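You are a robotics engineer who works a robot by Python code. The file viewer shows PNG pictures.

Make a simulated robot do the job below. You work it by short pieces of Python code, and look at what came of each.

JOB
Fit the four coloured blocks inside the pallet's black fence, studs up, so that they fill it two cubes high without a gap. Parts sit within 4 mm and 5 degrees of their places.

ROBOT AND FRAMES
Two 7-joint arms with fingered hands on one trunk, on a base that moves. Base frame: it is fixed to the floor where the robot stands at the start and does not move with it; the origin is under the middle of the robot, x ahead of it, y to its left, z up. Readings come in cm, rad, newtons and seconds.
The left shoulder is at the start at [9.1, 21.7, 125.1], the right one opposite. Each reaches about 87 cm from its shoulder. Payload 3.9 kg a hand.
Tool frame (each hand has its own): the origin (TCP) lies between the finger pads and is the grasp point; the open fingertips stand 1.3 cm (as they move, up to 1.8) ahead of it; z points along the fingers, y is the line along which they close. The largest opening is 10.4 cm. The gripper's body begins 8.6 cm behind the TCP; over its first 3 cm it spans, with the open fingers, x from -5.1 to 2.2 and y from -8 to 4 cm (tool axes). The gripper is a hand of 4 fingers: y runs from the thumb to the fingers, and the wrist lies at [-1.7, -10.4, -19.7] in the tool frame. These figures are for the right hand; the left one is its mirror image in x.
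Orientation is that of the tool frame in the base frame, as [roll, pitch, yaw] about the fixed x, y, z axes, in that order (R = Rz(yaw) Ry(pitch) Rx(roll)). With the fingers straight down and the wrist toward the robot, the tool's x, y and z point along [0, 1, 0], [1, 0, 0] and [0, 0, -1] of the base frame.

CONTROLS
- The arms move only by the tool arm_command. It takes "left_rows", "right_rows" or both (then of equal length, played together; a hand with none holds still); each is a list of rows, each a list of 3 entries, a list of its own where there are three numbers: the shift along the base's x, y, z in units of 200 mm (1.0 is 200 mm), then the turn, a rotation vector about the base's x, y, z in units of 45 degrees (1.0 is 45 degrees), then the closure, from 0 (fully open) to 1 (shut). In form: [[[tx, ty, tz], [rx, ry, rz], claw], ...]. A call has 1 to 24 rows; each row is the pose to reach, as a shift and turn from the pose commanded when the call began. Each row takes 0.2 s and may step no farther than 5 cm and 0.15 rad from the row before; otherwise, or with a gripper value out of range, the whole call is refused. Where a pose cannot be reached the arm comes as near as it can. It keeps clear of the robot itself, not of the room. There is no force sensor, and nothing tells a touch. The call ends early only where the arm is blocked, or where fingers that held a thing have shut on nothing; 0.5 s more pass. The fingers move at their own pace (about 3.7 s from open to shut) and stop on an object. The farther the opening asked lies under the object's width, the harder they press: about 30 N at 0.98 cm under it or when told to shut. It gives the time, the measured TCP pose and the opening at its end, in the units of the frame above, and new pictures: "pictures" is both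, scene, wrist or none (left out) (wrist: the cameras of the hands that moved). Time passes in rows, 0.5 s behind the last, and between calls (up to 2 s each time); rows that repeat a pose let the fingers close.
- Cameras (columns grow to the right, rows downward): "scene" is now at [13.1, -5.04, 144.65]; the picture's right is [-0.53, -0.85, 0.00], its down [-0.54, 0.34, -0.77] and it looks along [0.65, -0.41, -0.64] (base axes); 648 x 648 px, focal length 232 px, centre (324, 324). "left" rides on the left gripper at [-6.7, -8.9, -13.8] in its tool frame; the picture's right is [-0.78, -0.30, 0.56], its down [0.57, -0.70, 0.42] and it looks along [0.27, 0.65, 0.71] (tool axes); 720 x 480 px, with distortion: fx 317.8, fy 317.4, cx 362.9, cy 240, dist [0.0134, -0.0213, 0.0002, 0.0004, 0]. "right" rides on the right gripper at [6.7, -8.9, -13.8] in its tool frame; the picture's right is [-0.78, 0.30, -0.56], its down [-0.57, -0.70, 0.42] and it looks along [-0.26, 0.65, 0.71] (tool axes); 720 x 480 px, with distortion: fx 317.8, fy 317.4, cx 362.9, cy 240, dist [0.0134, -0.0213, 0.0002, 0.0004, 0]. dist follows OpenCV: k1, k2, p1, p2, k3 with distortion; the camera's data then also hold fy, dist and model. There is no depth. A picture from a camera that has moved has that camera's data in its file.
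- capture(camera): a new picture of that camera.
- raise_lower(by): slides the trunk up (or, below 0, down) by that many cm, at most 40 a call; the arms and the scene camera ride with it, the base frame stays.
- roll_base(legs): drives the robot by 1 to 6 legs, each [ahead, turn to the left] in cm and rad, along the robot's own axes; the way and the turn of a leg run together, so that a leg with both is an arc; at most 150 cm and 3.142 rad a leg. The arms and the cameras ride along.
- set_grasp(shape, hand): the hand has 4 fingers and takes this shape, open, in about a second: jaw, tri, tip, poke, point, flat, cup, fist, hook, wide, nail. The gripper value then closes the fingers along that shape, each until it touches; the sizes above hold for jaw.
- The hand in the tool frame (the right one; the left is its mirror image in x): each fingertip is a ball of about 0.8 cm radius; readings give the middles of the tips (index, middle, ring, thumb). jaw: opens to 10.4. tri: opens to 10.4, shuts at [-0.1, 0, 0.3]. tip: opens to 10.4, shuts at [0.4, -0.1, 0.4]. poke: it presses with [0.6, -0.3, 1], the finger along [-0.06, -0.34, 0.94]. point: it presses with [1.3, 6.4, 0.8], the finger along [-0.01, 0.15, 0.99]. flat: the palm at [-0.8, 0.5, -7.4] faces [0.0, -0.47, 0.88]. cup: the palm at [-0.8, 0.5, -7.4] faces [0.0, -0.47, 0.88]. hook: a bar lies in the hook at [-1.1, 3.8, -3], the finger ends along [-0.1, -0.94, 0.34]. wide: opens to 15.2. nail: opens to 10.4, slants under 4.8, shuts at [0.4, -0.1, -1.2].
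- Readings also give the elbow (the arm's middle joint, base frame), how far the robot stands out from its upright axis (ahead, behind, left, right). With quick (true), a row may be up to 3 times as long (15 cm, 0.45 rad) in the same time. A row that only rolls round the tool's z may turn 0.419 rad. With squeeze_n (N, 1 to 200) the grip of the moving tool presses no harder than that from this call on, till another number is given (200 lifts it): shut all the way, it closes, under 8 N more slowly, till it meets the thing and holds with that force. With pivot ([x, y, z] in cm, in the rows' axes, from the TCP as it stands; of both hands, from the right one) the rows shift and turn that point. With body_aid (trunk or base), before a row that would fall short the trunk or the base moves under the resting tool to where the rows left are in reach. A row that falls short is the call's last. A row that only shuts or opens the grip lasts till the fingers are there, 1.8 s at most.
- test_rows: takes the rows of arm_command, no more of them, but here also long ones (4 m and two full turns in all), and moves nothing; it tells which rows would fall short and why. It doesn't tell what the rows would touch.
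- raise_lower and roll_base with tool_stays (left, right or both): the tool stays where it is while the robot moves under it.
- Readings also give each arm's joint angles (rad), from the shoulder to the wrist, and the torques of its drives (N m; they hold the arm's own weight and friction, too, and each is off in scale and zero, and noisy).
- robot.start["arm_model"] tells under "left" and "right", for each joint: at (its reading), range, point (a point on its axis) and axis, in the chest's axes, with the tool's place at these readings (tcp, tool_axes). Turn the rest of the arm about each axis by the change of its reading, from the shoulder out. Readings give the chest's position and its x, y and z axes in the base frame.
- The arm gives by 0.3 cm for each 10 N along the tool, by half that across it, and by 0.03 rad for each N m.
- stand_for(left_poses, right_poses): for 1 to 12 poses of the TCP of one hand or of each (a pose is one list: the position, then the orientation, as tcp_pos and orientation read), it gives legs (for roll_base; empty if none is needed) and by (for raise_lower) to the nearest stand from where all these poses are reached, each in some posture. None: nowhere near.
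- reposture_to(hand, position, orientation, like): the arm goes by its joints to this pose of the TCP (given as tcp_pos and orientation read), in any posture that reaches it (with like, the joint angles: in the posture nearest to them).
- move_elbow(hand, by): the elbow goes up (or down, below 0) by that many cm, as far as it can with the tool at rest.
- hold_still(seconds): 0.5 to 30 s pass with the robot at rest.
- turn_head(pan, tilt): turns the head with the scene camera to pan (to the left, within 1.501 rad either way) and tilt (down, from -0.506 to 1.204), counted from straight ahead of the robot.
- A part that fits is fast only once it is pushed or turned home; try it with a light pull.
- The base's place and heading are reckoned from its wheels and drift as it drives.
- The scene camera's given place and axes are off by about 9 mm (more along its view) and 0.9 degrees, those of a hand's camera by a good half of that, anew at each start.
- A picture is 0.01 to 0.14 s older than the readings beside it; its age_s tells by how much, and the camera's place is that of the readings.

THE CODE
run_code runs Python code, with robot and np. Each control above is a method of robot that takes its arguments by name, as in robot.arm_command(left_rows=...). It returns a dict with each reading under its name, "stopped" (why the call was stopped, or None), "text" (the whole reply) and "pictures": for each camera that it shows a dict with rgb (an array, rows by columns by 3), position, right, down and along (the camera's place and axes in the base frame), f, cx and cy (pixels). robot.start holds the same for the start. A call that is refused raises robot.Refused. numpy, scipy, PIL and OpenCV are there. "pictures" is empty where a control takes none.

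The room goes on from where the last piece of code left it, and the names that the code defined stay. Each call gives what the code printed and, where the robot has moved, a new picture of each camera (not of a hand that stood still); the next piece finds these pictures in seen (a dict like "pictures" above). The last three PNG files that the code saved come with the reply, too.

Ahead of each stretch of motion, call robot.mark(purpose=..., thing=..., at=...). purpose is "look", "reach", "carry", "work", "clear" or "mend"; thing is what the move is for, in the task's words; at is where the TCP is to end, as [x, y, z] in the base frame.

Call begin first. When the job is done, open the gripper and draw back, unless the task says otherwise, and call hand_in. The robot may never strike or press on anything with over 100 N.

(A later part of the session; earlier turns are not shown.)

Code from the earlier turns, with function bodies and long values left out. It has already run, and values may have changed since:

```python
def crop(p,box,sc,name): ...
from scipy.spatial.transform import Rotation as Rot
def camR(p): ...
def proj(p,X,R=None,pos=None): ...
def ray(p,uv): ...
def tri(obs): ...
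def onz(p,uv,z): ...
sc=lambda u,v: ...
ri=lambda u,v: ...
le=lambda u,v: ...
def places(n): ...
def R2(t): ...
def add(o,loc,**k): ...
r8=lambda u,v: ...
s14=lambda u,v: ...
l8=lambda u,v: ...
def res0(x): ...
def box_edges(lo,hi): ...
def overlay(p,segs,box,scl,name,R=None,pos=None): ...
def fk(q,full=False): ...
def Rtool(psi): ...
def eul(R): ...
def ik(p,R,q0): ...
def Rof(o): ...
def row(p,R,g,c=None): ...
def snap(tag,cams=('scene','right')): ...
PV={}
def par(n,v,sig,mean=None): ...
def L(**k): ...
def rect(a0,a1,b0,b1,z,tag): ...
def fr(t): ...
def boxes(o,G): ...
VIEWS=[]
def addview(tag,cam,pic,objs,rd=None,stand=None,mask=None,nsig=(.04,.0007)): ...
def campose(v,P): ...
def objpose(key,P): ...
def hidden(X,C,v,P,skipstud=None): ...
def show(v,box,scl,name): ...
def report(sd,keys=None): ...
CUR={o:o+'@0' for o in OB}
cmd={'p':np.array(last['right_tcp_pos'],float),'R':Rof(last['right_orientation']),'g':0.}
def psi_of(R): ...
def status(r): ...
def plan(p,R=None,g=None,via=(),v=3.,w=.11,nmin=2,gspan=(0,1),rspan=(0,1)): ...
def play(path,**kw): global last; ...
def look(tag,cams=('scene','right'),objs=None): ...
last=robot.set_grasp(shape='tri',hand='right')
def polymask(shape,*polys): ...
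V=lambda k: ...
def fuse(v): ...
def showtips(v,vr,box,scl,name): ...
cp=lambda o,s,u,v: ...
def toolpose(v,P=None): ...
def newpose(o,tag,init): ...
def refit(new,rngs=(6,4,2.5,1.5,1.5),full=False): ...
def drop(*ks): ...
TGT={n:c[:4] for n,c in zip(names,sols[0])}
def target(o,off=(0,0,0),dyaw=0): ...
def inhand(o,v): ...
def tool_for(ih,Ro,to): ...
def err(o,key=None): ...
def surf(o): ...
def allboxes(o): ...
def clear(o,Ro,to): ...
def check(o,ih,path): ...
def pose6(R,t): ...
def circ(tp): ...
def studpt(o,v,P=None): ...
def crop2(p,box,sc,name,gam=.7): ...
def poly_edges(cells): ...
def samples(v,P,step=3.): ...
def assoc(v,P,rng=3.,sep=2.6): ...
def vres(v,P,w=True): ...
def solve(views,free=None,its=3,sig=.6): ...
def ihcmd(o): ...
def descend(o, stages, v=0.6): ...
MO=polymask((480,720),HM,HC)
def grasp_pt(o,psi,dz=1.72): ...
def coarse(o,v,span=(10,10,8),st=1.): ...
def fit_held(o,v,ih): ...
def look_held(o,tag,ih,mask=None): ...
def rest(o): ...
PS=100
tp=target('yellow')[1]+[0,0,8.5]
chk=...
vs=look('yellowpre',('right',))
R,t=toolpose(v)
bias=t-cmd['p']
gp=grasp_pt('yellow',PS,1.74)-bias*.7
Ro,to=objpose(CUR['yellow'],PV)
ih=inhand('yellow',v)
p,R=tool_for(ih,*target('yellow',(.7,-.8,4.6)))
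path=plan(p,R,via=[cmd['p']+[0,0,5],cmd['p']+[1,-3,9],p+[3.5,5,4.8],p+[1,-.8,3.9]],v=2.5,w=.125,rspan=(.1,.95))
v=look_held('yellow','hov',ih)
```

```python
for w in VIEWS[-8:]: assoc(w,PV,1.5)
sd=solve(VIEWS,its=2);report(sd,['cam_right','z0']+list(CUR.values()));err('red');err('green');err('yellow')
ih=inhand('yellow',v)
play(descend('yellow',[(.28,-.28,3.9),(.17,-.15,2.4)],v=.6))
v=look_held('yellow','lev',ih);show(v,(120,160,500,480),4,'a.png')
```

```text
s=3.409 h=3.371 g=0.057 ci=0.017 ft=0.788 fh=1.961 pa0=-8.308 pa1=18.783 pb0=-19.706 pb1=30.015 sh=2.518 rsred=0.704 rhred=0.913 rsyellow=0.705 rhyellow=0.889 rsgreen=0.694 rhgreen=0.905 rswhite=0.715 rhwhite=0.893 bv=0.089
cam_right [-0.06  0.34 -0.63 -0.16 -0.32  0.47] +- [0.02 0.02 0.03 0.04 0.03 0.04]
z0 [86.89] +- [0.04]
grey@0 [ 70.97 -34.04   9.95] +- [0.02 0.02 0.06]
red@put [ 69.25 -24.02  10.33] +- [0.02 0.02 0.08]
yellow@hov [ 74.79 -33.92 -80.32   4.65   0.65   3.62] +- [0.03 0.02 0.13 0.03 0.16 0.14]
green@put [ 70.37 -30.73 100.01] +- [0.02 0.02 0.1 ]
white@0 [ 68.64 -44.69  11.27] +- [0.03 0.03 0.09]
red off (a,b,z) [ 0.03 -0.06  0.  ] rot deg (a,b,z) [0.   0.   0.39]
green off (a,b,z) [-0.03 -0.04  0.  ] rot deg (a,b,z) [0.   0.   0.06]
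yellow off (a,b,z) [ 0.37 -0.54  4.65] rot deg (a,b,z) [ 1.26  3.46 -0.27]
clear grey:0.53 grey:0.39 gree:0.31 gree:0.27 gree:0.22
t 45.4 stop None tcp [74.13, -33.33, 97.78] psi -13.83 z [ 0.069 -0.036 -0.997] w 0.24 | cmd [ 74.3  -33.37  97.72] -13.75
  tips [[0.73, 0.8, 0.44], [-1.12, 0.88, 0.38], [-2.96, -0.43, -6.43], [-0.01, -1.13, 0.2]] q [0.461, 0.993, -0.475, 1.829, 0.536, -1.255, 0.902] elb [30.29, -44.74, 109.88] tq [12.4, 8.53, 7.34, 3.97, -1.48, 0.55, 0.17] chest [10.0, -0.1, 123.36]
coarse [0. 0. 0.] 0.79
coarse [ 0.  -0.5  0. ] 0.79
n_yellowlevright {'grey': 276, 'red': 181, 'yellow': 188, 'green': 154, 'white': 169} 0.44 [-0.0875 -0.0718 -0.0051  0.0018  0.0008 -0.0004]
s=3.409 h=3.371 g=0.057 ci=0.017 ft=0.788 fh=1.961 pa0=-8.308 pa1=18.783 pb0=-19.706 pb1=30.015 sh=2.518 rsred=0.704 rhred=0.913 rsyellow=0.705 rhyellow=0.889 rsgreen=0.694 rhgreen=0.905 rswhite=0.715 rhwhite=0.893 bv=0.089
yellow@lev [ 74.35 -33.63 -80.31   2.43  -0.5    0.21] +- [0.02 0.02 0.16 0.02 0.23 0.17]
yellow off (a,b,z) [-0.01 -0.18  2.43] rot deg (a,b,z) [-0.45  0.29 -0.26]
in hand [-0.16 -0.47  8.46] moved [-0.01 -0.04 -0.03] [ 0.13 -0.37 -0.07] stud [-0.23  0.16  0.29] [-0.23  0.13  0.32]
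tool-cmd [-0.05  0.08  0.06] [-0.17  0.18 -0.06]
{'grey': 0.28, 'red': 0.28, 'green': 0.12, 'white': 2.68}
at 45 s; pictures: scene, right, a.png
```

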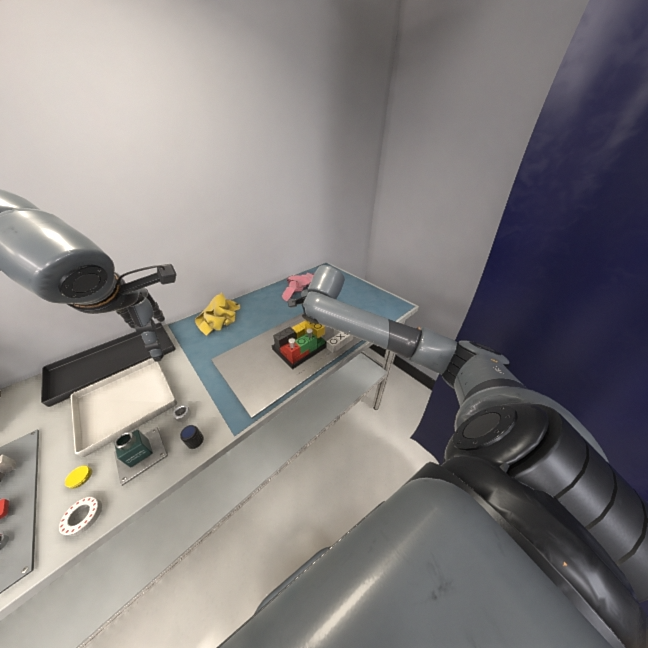

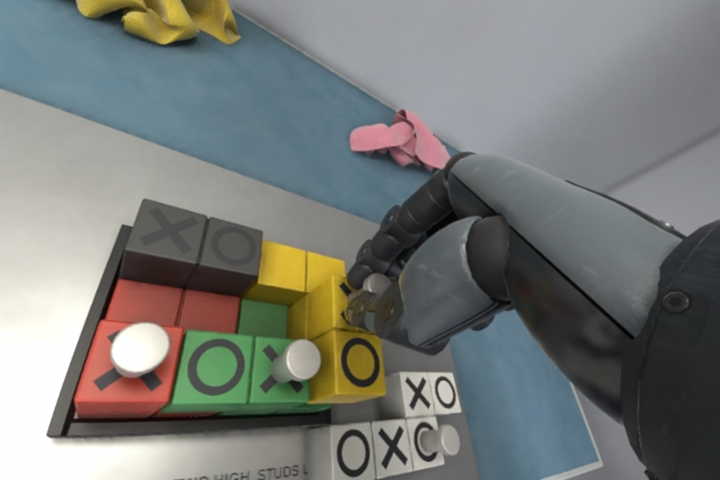

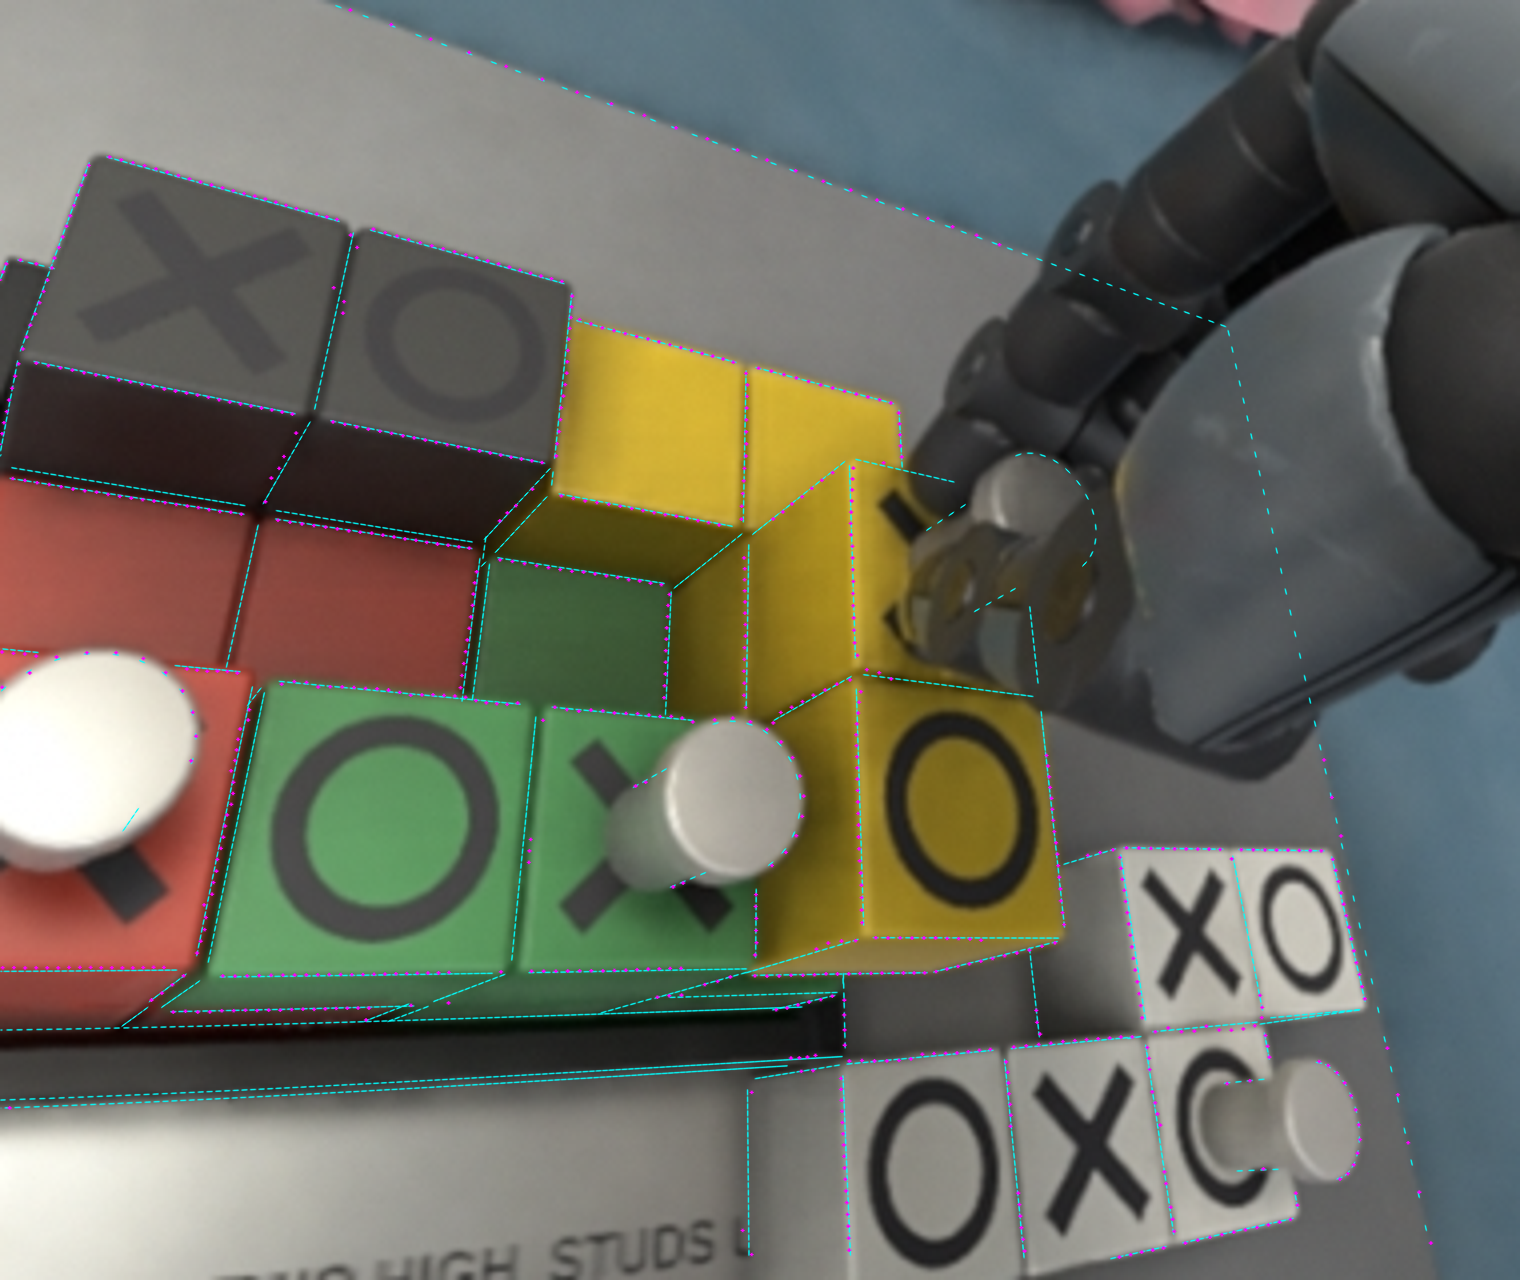

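```python
ih=inhand('yellow',v)
play(descend('yellow',[(-.02,0.0,2.05),(-.01,-.02,-.04)],v=.5))
v=look_held('yellow','in',ih);show(v,(120,160,500,480),4,'a.png')
```

```text
clear gree:0.11 gree:0.07 grey:0.07 grey:0.07 grey:0.06 grey:0.06 gree:-0.04
t 47.1 stop None tcp [74.28, -33.25, 95.35] psi -13.30 z [ 0.073 -0.027 -0.997] w 0.24 | cmd [ 74.25 -33.28  95.25] -13.53
  tips [[0.73, 0.8, 0.44], [-1.12, 0.88, 0.38], [-2.96, -0.43, -6.43], [-0.01, -1.13, 0.2]] q [0.436, 0.986, -0.506, 1.806, 0.51, -1.194, 0.918] elb [29.87, -44.74, 109.4] tq [11.84, 8.59, 6.94, 3.91, -1.33, 0.45, 0.12] chest [9.89, -0.03, 122.94]
coarse [0. 0. 0.] 0.83
coarse [0.5 0.5 0. ] 0.84
n_yellowinright {'grey': 337, 'red': 193, 'yellow': 116, 'green': 180, 'white': 199} 0.5 [-0.0835 -0.0301 -0.0393  0.0011  0.0018 -0.0002]
s=3.409 h=3.371 g=0.057 ci=0.017 ft=0.788 fh=1.961 pa0=-8.308 pa1=18.783 pb0=-19.706 pb1=30.015 sh=2.518 rsred=0.704 rhred=0.913 rsyellow=0.705 rhyellow=0.889 rsgreen=0.694 rhgreen=0.905 rswhite=0.715 rhwhite=0.893 bv=0.089
yellow@in [ 74.39 -33.46 -79.88  -0.    -0.3    0.06] +- [0.02 0.03 0.2  0.02 0.29 0.18]
yellow off (a,b,z) [ 0.06 -0.02 -0.  ] rot deg (a,b,z) [-0.28  0.11  0.17]
in hand [-0.19 -0.48  8.45] moved [-0.03 -0.01 -0.  ] [ 0.08 -0.21  0.04] stud [-0.23  0.17  0.29] [-0.23  0.13  0.29]
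tool-cmd [0.02 0.14 0.1 ] [-0.28  0.12  0.17]
{'grey': 0.01, 'red': 0.13, 'green': -0.01, 'white': 1.11}
at 47 s; pictures: scene, right, a.png
```

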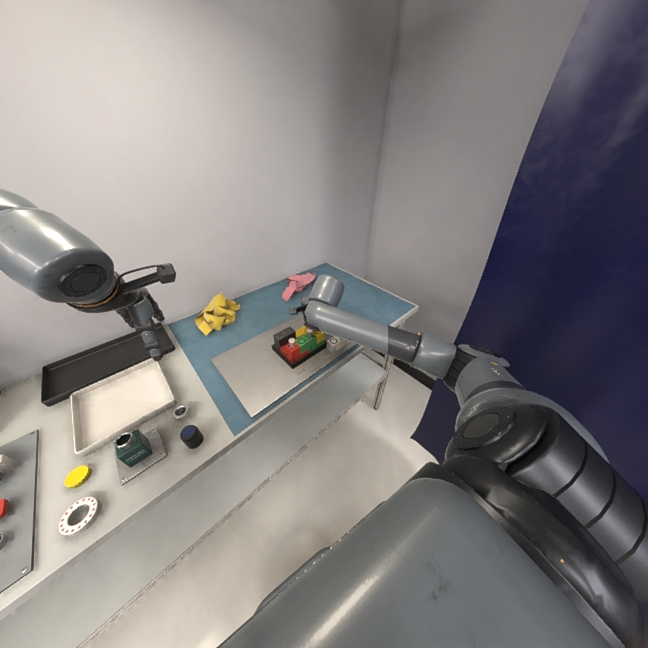

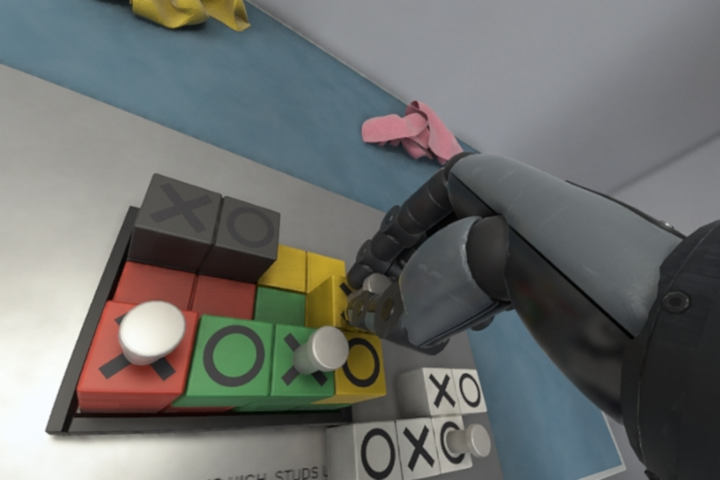

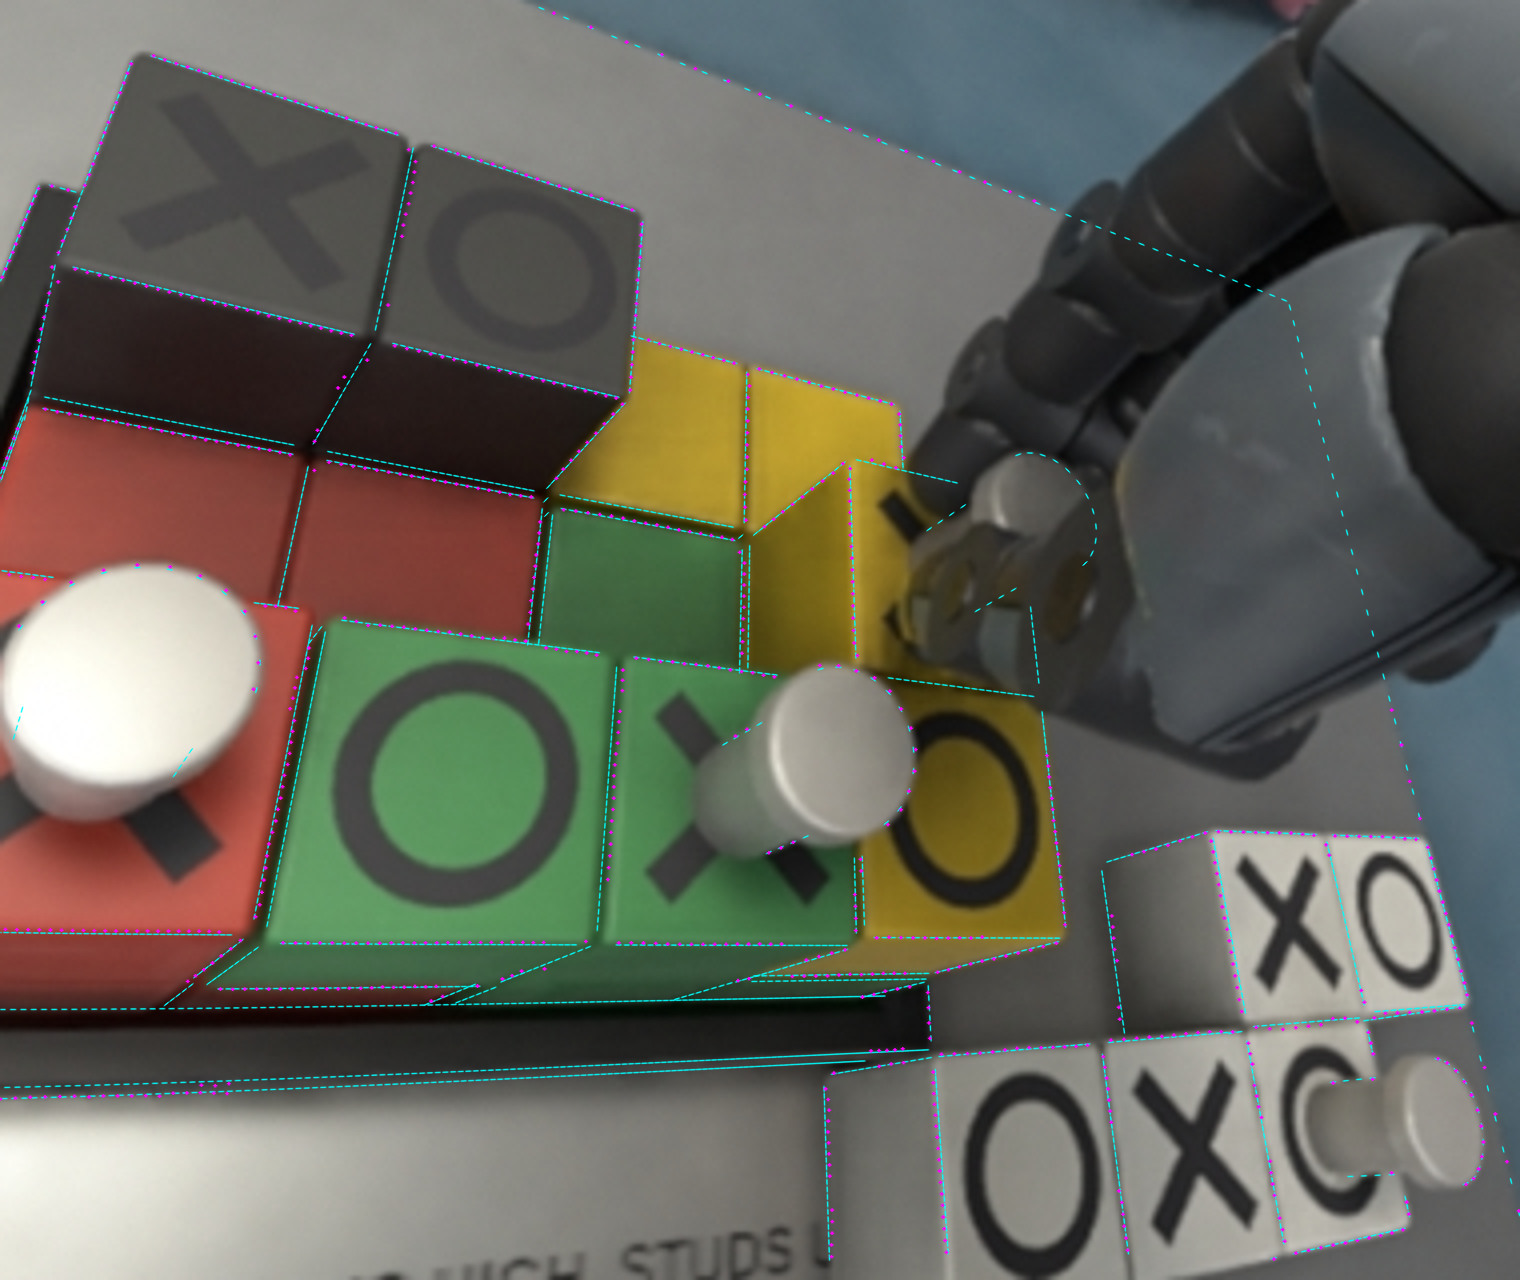

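```python
PS=56.3
gp=grasp_pt('white',PS,1.76)
robot.mark(purpose='clear',thing='yellow block',at=(cmd['p']+[0,0,3]).tolist())
play([(cmd['p'],cmd['R'],.73)]);rest('yellow');assert last['right_grip_width']>2.4
v=look('yellowput',('right',))[0];v['mask']=MO;refit([v],(3,2,1.5));err('yellow')
robot.mark(purpose='reach',thing='white block',at=gp.tolist())
path=plan(gp+[0,0,4],Rtool(PS),.64,via=[cmd['p']+[0,0,3.5],cmd['p']+[-.3,-1,6.5],gp+[.5,1,9]],v=2.6,w=.125,rspan=(.18,.97),gspan=(.4,1))
play(path)
vs=look('whitepre',('right',));v=vs[0];v['mask']=MO;refit([v],full=True);err('red');err('green');err('yellow');show(v,(60,0,540,480),3,'b.png')
```

```text
t 48.7 stop None tcp [74.17, -33.25, 95.44] psi -13.30 z [ 0.074 -0.027 -0.997] w 2.82 | cmd [ 74.25 -33.28  95.25] -13.53
  tips [[0.93, 2.13, 0.42], [-1.13, 2.24, 0.46], [-3.01, -0.64, -5.38], [-0.04, -2.28, 0.28]] q [0.433, 0.988, -0.504, 1.808, 0.51, -1.192, 0.918] elb [29.88, -44.45, 109.09] tq [11.05, 8.44, 6.29, 3.32, -1.11, 0.34, 0.07] chest [9.85, -0.01, 122.94]
n_yellowputright {'grey': 366, 'red': 191, 'yellow': 104, 'green': 173, 'white': 177} 0.49 [-0.0941  0.0277 -0.0169  0.0013  0.0011 -0.0005]
s=3.409 h=3.371 g=0.057 ci=0.017 ft=0.788 fh=1.961 pa0=-8.308 pa1=18.783 pb0=-19.706 pb1=30.015 sh=2.518 rsred=0.704 rhred=0.913 rsyellow=0.705 rhyellow=0.889 rsgreen=0.694 rhgreen=0.905 rswhite=0.715 rhwhite=0.893 bv=0.089
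yellow@put [ 74.38 -33.42 -79.95] +- [0.01 0.01 0.18]
yellow off (a,b,z) [0.06 0.02 0.  ] rot deg (a,b,z) [0.  0.  0.1]
t 52.2 stop None tcp [68.52, -44.64, 96.09] psi 56.39 z [-0.001  0.002 -1.   ] w 3.61 | cmd [ 68.47 -44.68  96.02] 56.30
  tips [[0.88, 2.62, 0.35], [-1.14, 2.6, 0.4], [-3.01, -0.64, -5.38], [0.0, -2.68, 0.31]] q [0.478, 1.138, -0.211, 1.351, 1.686, -1.367, -0.963] elb [29.78, -47.09, 113.97] tq [10.65, 12.33, 6.01, 2.92, -0.09, 0.28, 0.16] chest [9.86, -0.02, 122.94]
n_whitepreright {'grey': 221, 'red': 53, 'yellow': 111, 'green': 102, 'white': 169} 0.35 [ 0.0595  0.0142 -0.0048 -0.0003  0.      0.0001]
s=3.404 h=3.378 g=0.054 ci=0.029 ft=0.784 fh=1.949 pa0=-8.130 pa1=18.782 pb0=-19.765 pb1=30.020 sh=2.505 rsred=0.704 rhred=0.921 rsyellow=0.705 rhyellow=0.895 rsgreen=0.694 rhgreen=0.917 rswhite=0.704 rhwhite=0.897 bv=0.100
cam_right [-0.08  0.35 -0.63 -0.16 -0.27  0.5 ] +- [0.02 0.02 0.03 0.03 0.03 0.04]
z0 [86.88] +- [0.03]
grey@0 [ 70.97 -34.05   9.92] +- [0.02 0.02 0.06]
red@put [ 69.24 -24.04  10.37] +- [0.02 0.02 0.06]
yellow@put [ 74.36 -33.44 -80.07] +- [0.02 0.02 0.14]
green@put [ 70.36 -30.76  99.93] +- [0.02 0.02 0.07]
white@0 [ 68.61 -44.7   11.2 ] +- [0.02 0.02 0.06]
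red off (a,b,z) [ 0.02 -0.05  0.  ] rot deg (a,b,z) [0.   0.   0.45]
green off (a,b,z) [-0.04 -0.05  0.  ] rot deg (a,b,z) [0.   0.   0.02]
yellow off (a,b,z) [0.04 0.01 0.  ] rot deg (a,b,z) [0.   0.   0.01]
at 52 s; pictures: scene, right, b.png
```

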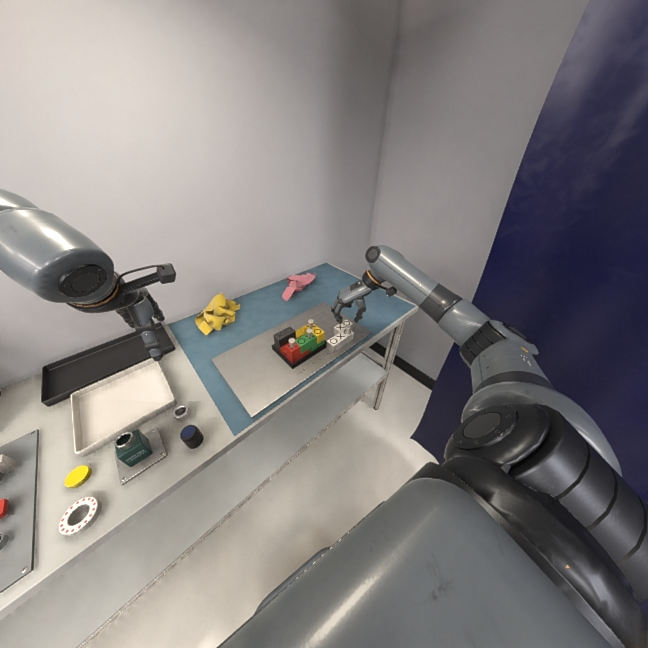

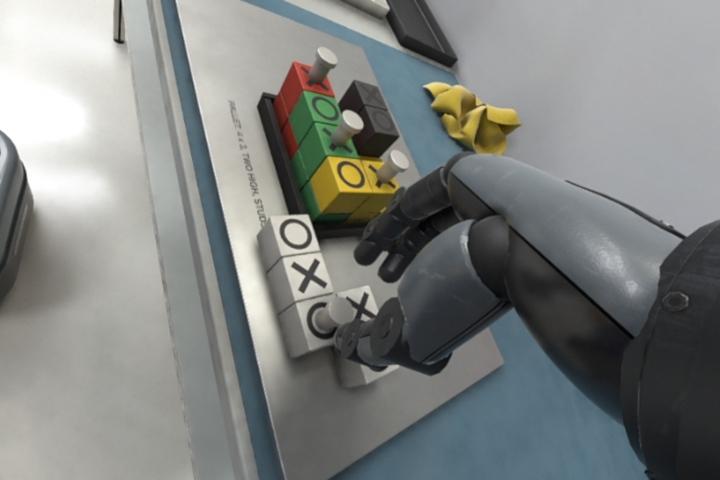

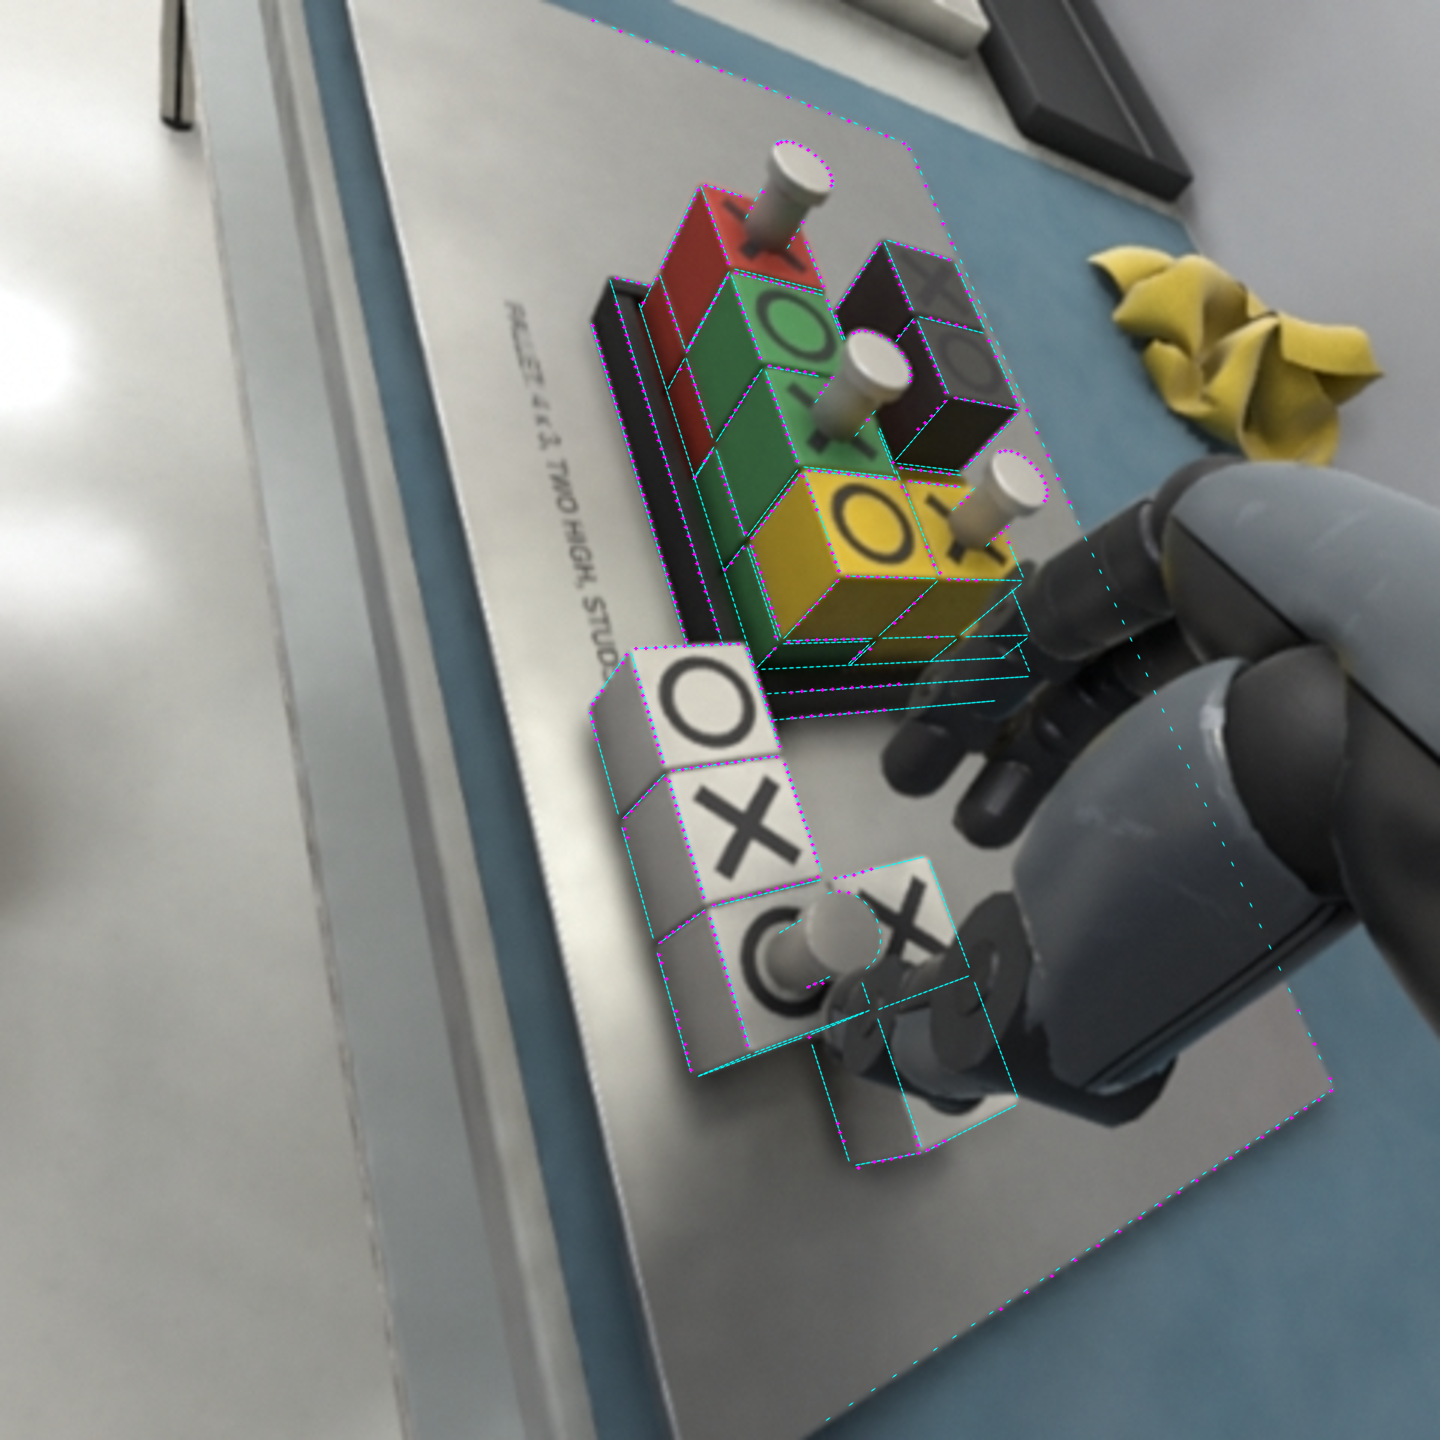

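```python
SO=np.array([-.13,.1,0])
R,t=toolpose(v);bias=t-cmd['p'];print('bias',bias)
gp=grasp_pt('white',PS,1.76)-bias*.7
play(plan(gp,Rtool(PS),.72,via=[gp+[0,0,2]],v=1.5)+[(gp,Rtool(PS),1.)]*2,squeeze_n=25)
assert .2<last['right_grip_width']<1.3
Ro,to=objpose(CUR['white'],PV);R=Rof(last['right_orientation']);ih=(R.T@Ro,R.T@(to-np.array(last['right_tcp_pos'])))
v=look_held('white','grip',ih);show(v,(200,130,540,480),4,'a.png')
ih=inhand('white',v)
def sag(ih,deg):
    M=Rot.from_rotvec([np.radians(deg),0,0]).as_matrix();pv=np.array([-.2,.1,.3]);return M@ih[0],pv+M@(ih[1]-pv)
ihs=sag(ih,6);print('sag check',(cmd['R']@ihs[0])[2])
p,R=tool_for(ihs,*target('white',(0,0,7.0)))
path=plan(p,R,via=[cmd['p']+[-.2,-.1,3],cmd['p']+[-1,-.5,13],p+[-1,-3,2.2]],v=2.2,w=.1,rspan=(.05,.5))
for d in (0,6,12,18): print(d,check('white',sag(ih,d),path))
print(robot.test_rows(right_rows=[row(*s) for s in path])['text'])
```

```text
bias [0.03483613 0.04560444 0.10229658]
t 55.4 stop None tcp [68.35, -44.74, 92.06] psi 56.28 z [ 0.003  0.004 -1.   ] w 0.52 | cmd [ 68.42 -44.75  91.94] 56.30
  tips [[0.81, 0.92, 0.43], [-1.08, 0.88, 0.45], [-3.0, -0.7, -6.03], [0.0, -1.1, 0.28]] q [0.457, 1.1, -0.253, 1.306, 1.676, -1.304, -1.023] elb [29.46, -46.81, 112.9] tq [10.47, 12.45, 5.73, 2.96, -0.09, 0.21, 0.11] chest [9.96, -0.06, 123.36]
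coarse [-2.  3. -2.] 0.77
coarse [ 0.5 -0.5  0.5] 0.77
n_whitegripright {'grey': 207, 'red': 57, 'yellow': 128, 'green': 122, 'white': 196} 0.42 [ 0.0029 -0.0103  0.0675  0.0002  0.0001  0.0011]
s=3.404 h=3.378 g=0.054 ci=0.029 ft=0.784 fh=1.949 pa0=-8.130 pa1=18.782 pb0=-19.765 pb1=30.020 sh=2.505 rsred=0.704 rhred=0.921 rsyellow=0.705 rhyellow=0.895 rsgreen=0.694 rhgreen=0.917 rswhite=0.704 rhwhite=0.897 bv=0.100
white@grip [ 68.6  -44.67  10.55   0.02  -0.3   -0.19] +- [0.03 0.02 0.19 0.03 0.29 0.27]
white off (a,b,z) [ -7.56 -13.46  -3.35] rot deg (a,b,z) [-0.32 -0.13  0.64]
in hand [-0.18  0.12  5.15] moved [ 0.02 -0.03 -0.04] [ 0.12 -0.37  0.6 ] stud [-0.14  0.15  0.32] [-0.12  0.19  0.36]
tool-cmd [-0.04  0.06  0.11] [ 0.23 -0.1  -0.07]
{'grey': 0.08, 'red': 6.73, 'yellow': 1.01, 'green': 0.92}
sag check [-0.07321708 -0.08404489  0.99376844]
clear grey:0.10 grey:0.17 grey:1.03 yell:1.25 yell:1.55 yell:3.33 gree:4.33 gree:4.18 gree:4.21 gree:4.04 gree:3.61 yell:3.22 yell:2.58 yell:1.75 yell:1.50 yell:1.49
0 0.09500459544568929
clear grey:0.30 grey:0.44 grey:0.67 yell:1.52 yell:1.75 yell:2.87 gree:4.33 gree:3.68 gree:3.47 gree:3.47 yell:3.35 yell:3.12 red:2.67 yell:1.88 yell:1.44 yell:1.38
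6 0.29943202246170264
clear grey:0.45 grey:0.67 grey:0.98 yell:1.70 yell:2.14 yell:2.72 yell:3.97 gree:3.46 gree:2.77 gree:2.74 gree:2.74 gree:2.75 red:2.12 red:1.39 red:0.90 red:0.81
12 0.45050119337990613
clear grey:0.67 grey:0.83 grey:1.29 yell:1.95 yell:2.46 yell:2.96 yell:3.62 gree:3.57 gree:2.32 gree:2.07 gree:2.07 gree:2.34 red:1.63 red:0.89 red:0.39 red:0.20
18 0.20190815686552402
every row is in reach
right fingertips at the last pose, as now bent (base frame): [[73.4, -28.9, 102.2], [75.0, -30.0, 102.1], [75.3, -33.0, 108.4], [72.9, -31.0, 102.1]]
at 55 s; pictures: scene, right, a.png
```

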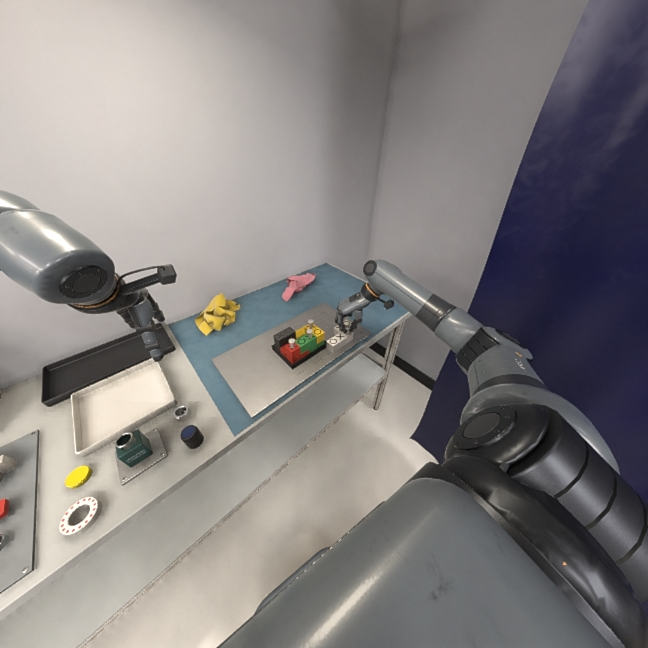

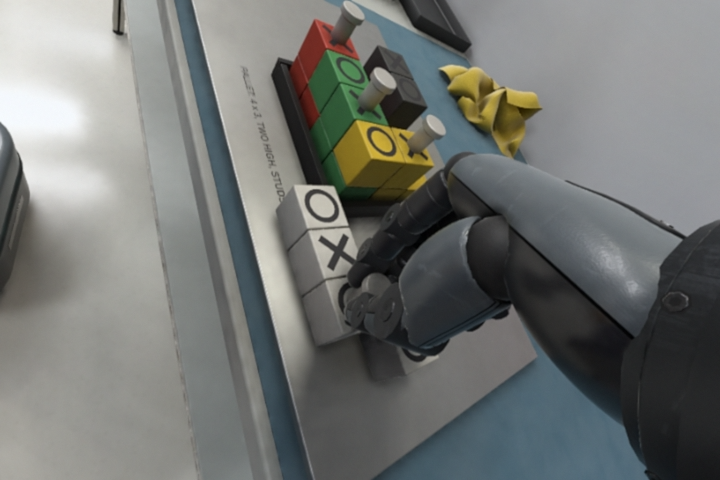

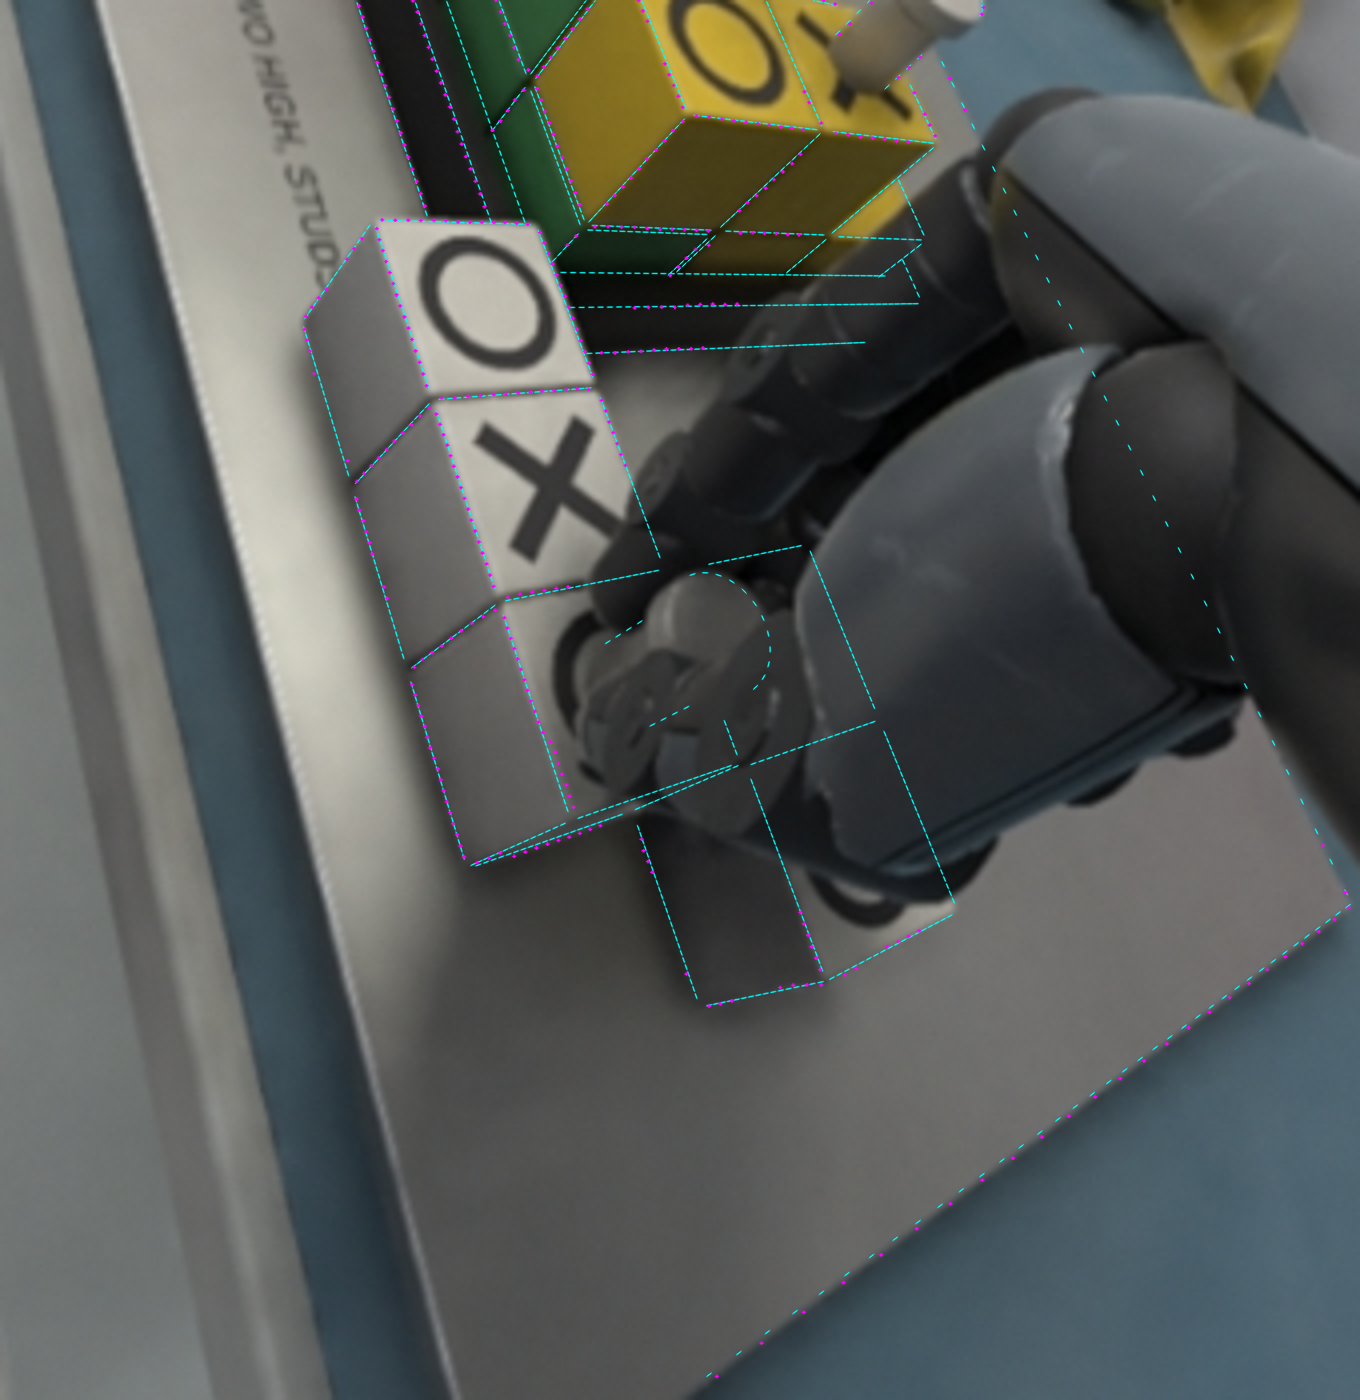

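```python
path=plan(p,R,via=[cmd['p']+[-.45,-.45,3],cmd['p']+[-.8,-.5,13],p+[-1,-3,2.2]],v=2.2,w=.1,rspan=(.02,.45))
check('white',ih,path)
robot.mark(purpose='carry',thing='white block',at=tool_for(ihs,*target('white'))[0].tolist())
play(path)
v=look_held('white','hov',ihs);show(v,(200,130,540,480),4,'a.png')
```

```text
clear grey:0.13 grey:0.27 grey:1.11 yell:1.40 yell:1.63 yell:3.39 gree:4.37 gree:4.18 gree:4.20 gree:4.06 gree:3.62 yell:3.22 yell:2.58 yell:1.75 yell:1.50 yell:1.49
t 59.1 stop None tcp [73.58, -30.1, 102.47] psi 55.84 z [ 0.058  0.096 -0.994] w 0.46 | cmd [ 73.51 -30.18 102.39] 55.56
  tips [[0.82, 1.03, 0.36], [-1.08, 0.88, 0.45], [-2.99, -0.57, -6.39], [0.1, -1.16, 0.23]] q [0.637, 1.045, -0.314, 1.555, 1.614, -1.262, -0.627] elb [33.54, -44.91, 114.04] tq [13.21, 10.23, 7.16, 3.4, -0.02, 0.7, 0.11] chest [10.01, -0.06, 123.32]
coarse [ 2.  0. -2.] 0.8
coarse [0. 0. 0.] 0.81
n_whitehovright {'grey': 235, 'red': 82, 'yellow': 156, 'green': 140, 'white': 223} 0.42 [-0.0336  0.0049  0.0306  0.0001  0.0007 -0.0003]
s=3.404 h=3.378 g=0.054 ci=0.029 ft=0.784 fh=1.949 pa0=-8.130 pa1=18.782 pb0=-19.765 pb1=30.020 sh=2.505 rsred=0.704 rhred=0.921 rsyellow=0.705 rhyellow=0.895 rsgreen=0.694 rhgreen=0.917 rswhite=0.704 rhwhite=0.897 bv=0.100
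white@hov [ 73.68 -29.75   8.67  10.48   2.25   0.86] +- [0.02 0.01 0.19 0.03 0.23 0.25]
white off (a,b,z) [0.01 0.37 7.1 ] rot deg (a,b,z) [ 2.36  0.49 -1.25]
in hand [ 0.01 -0.23  5.1 ] moved [ 0.19  0.16 -0.03] [-1.34  1.84  1.66] stud [-0.13  0.19  0.29] [-0.06  0.18  0.33]
tool-cmd [0.01 0.13 0.05] [-0.   -0.03  0.2 ]
{'grey': 3.73, 'red': 1.74, 'yellow': 1.24, 'green': 1.46}
at 59 s; pictures: scene, right, a.png
```

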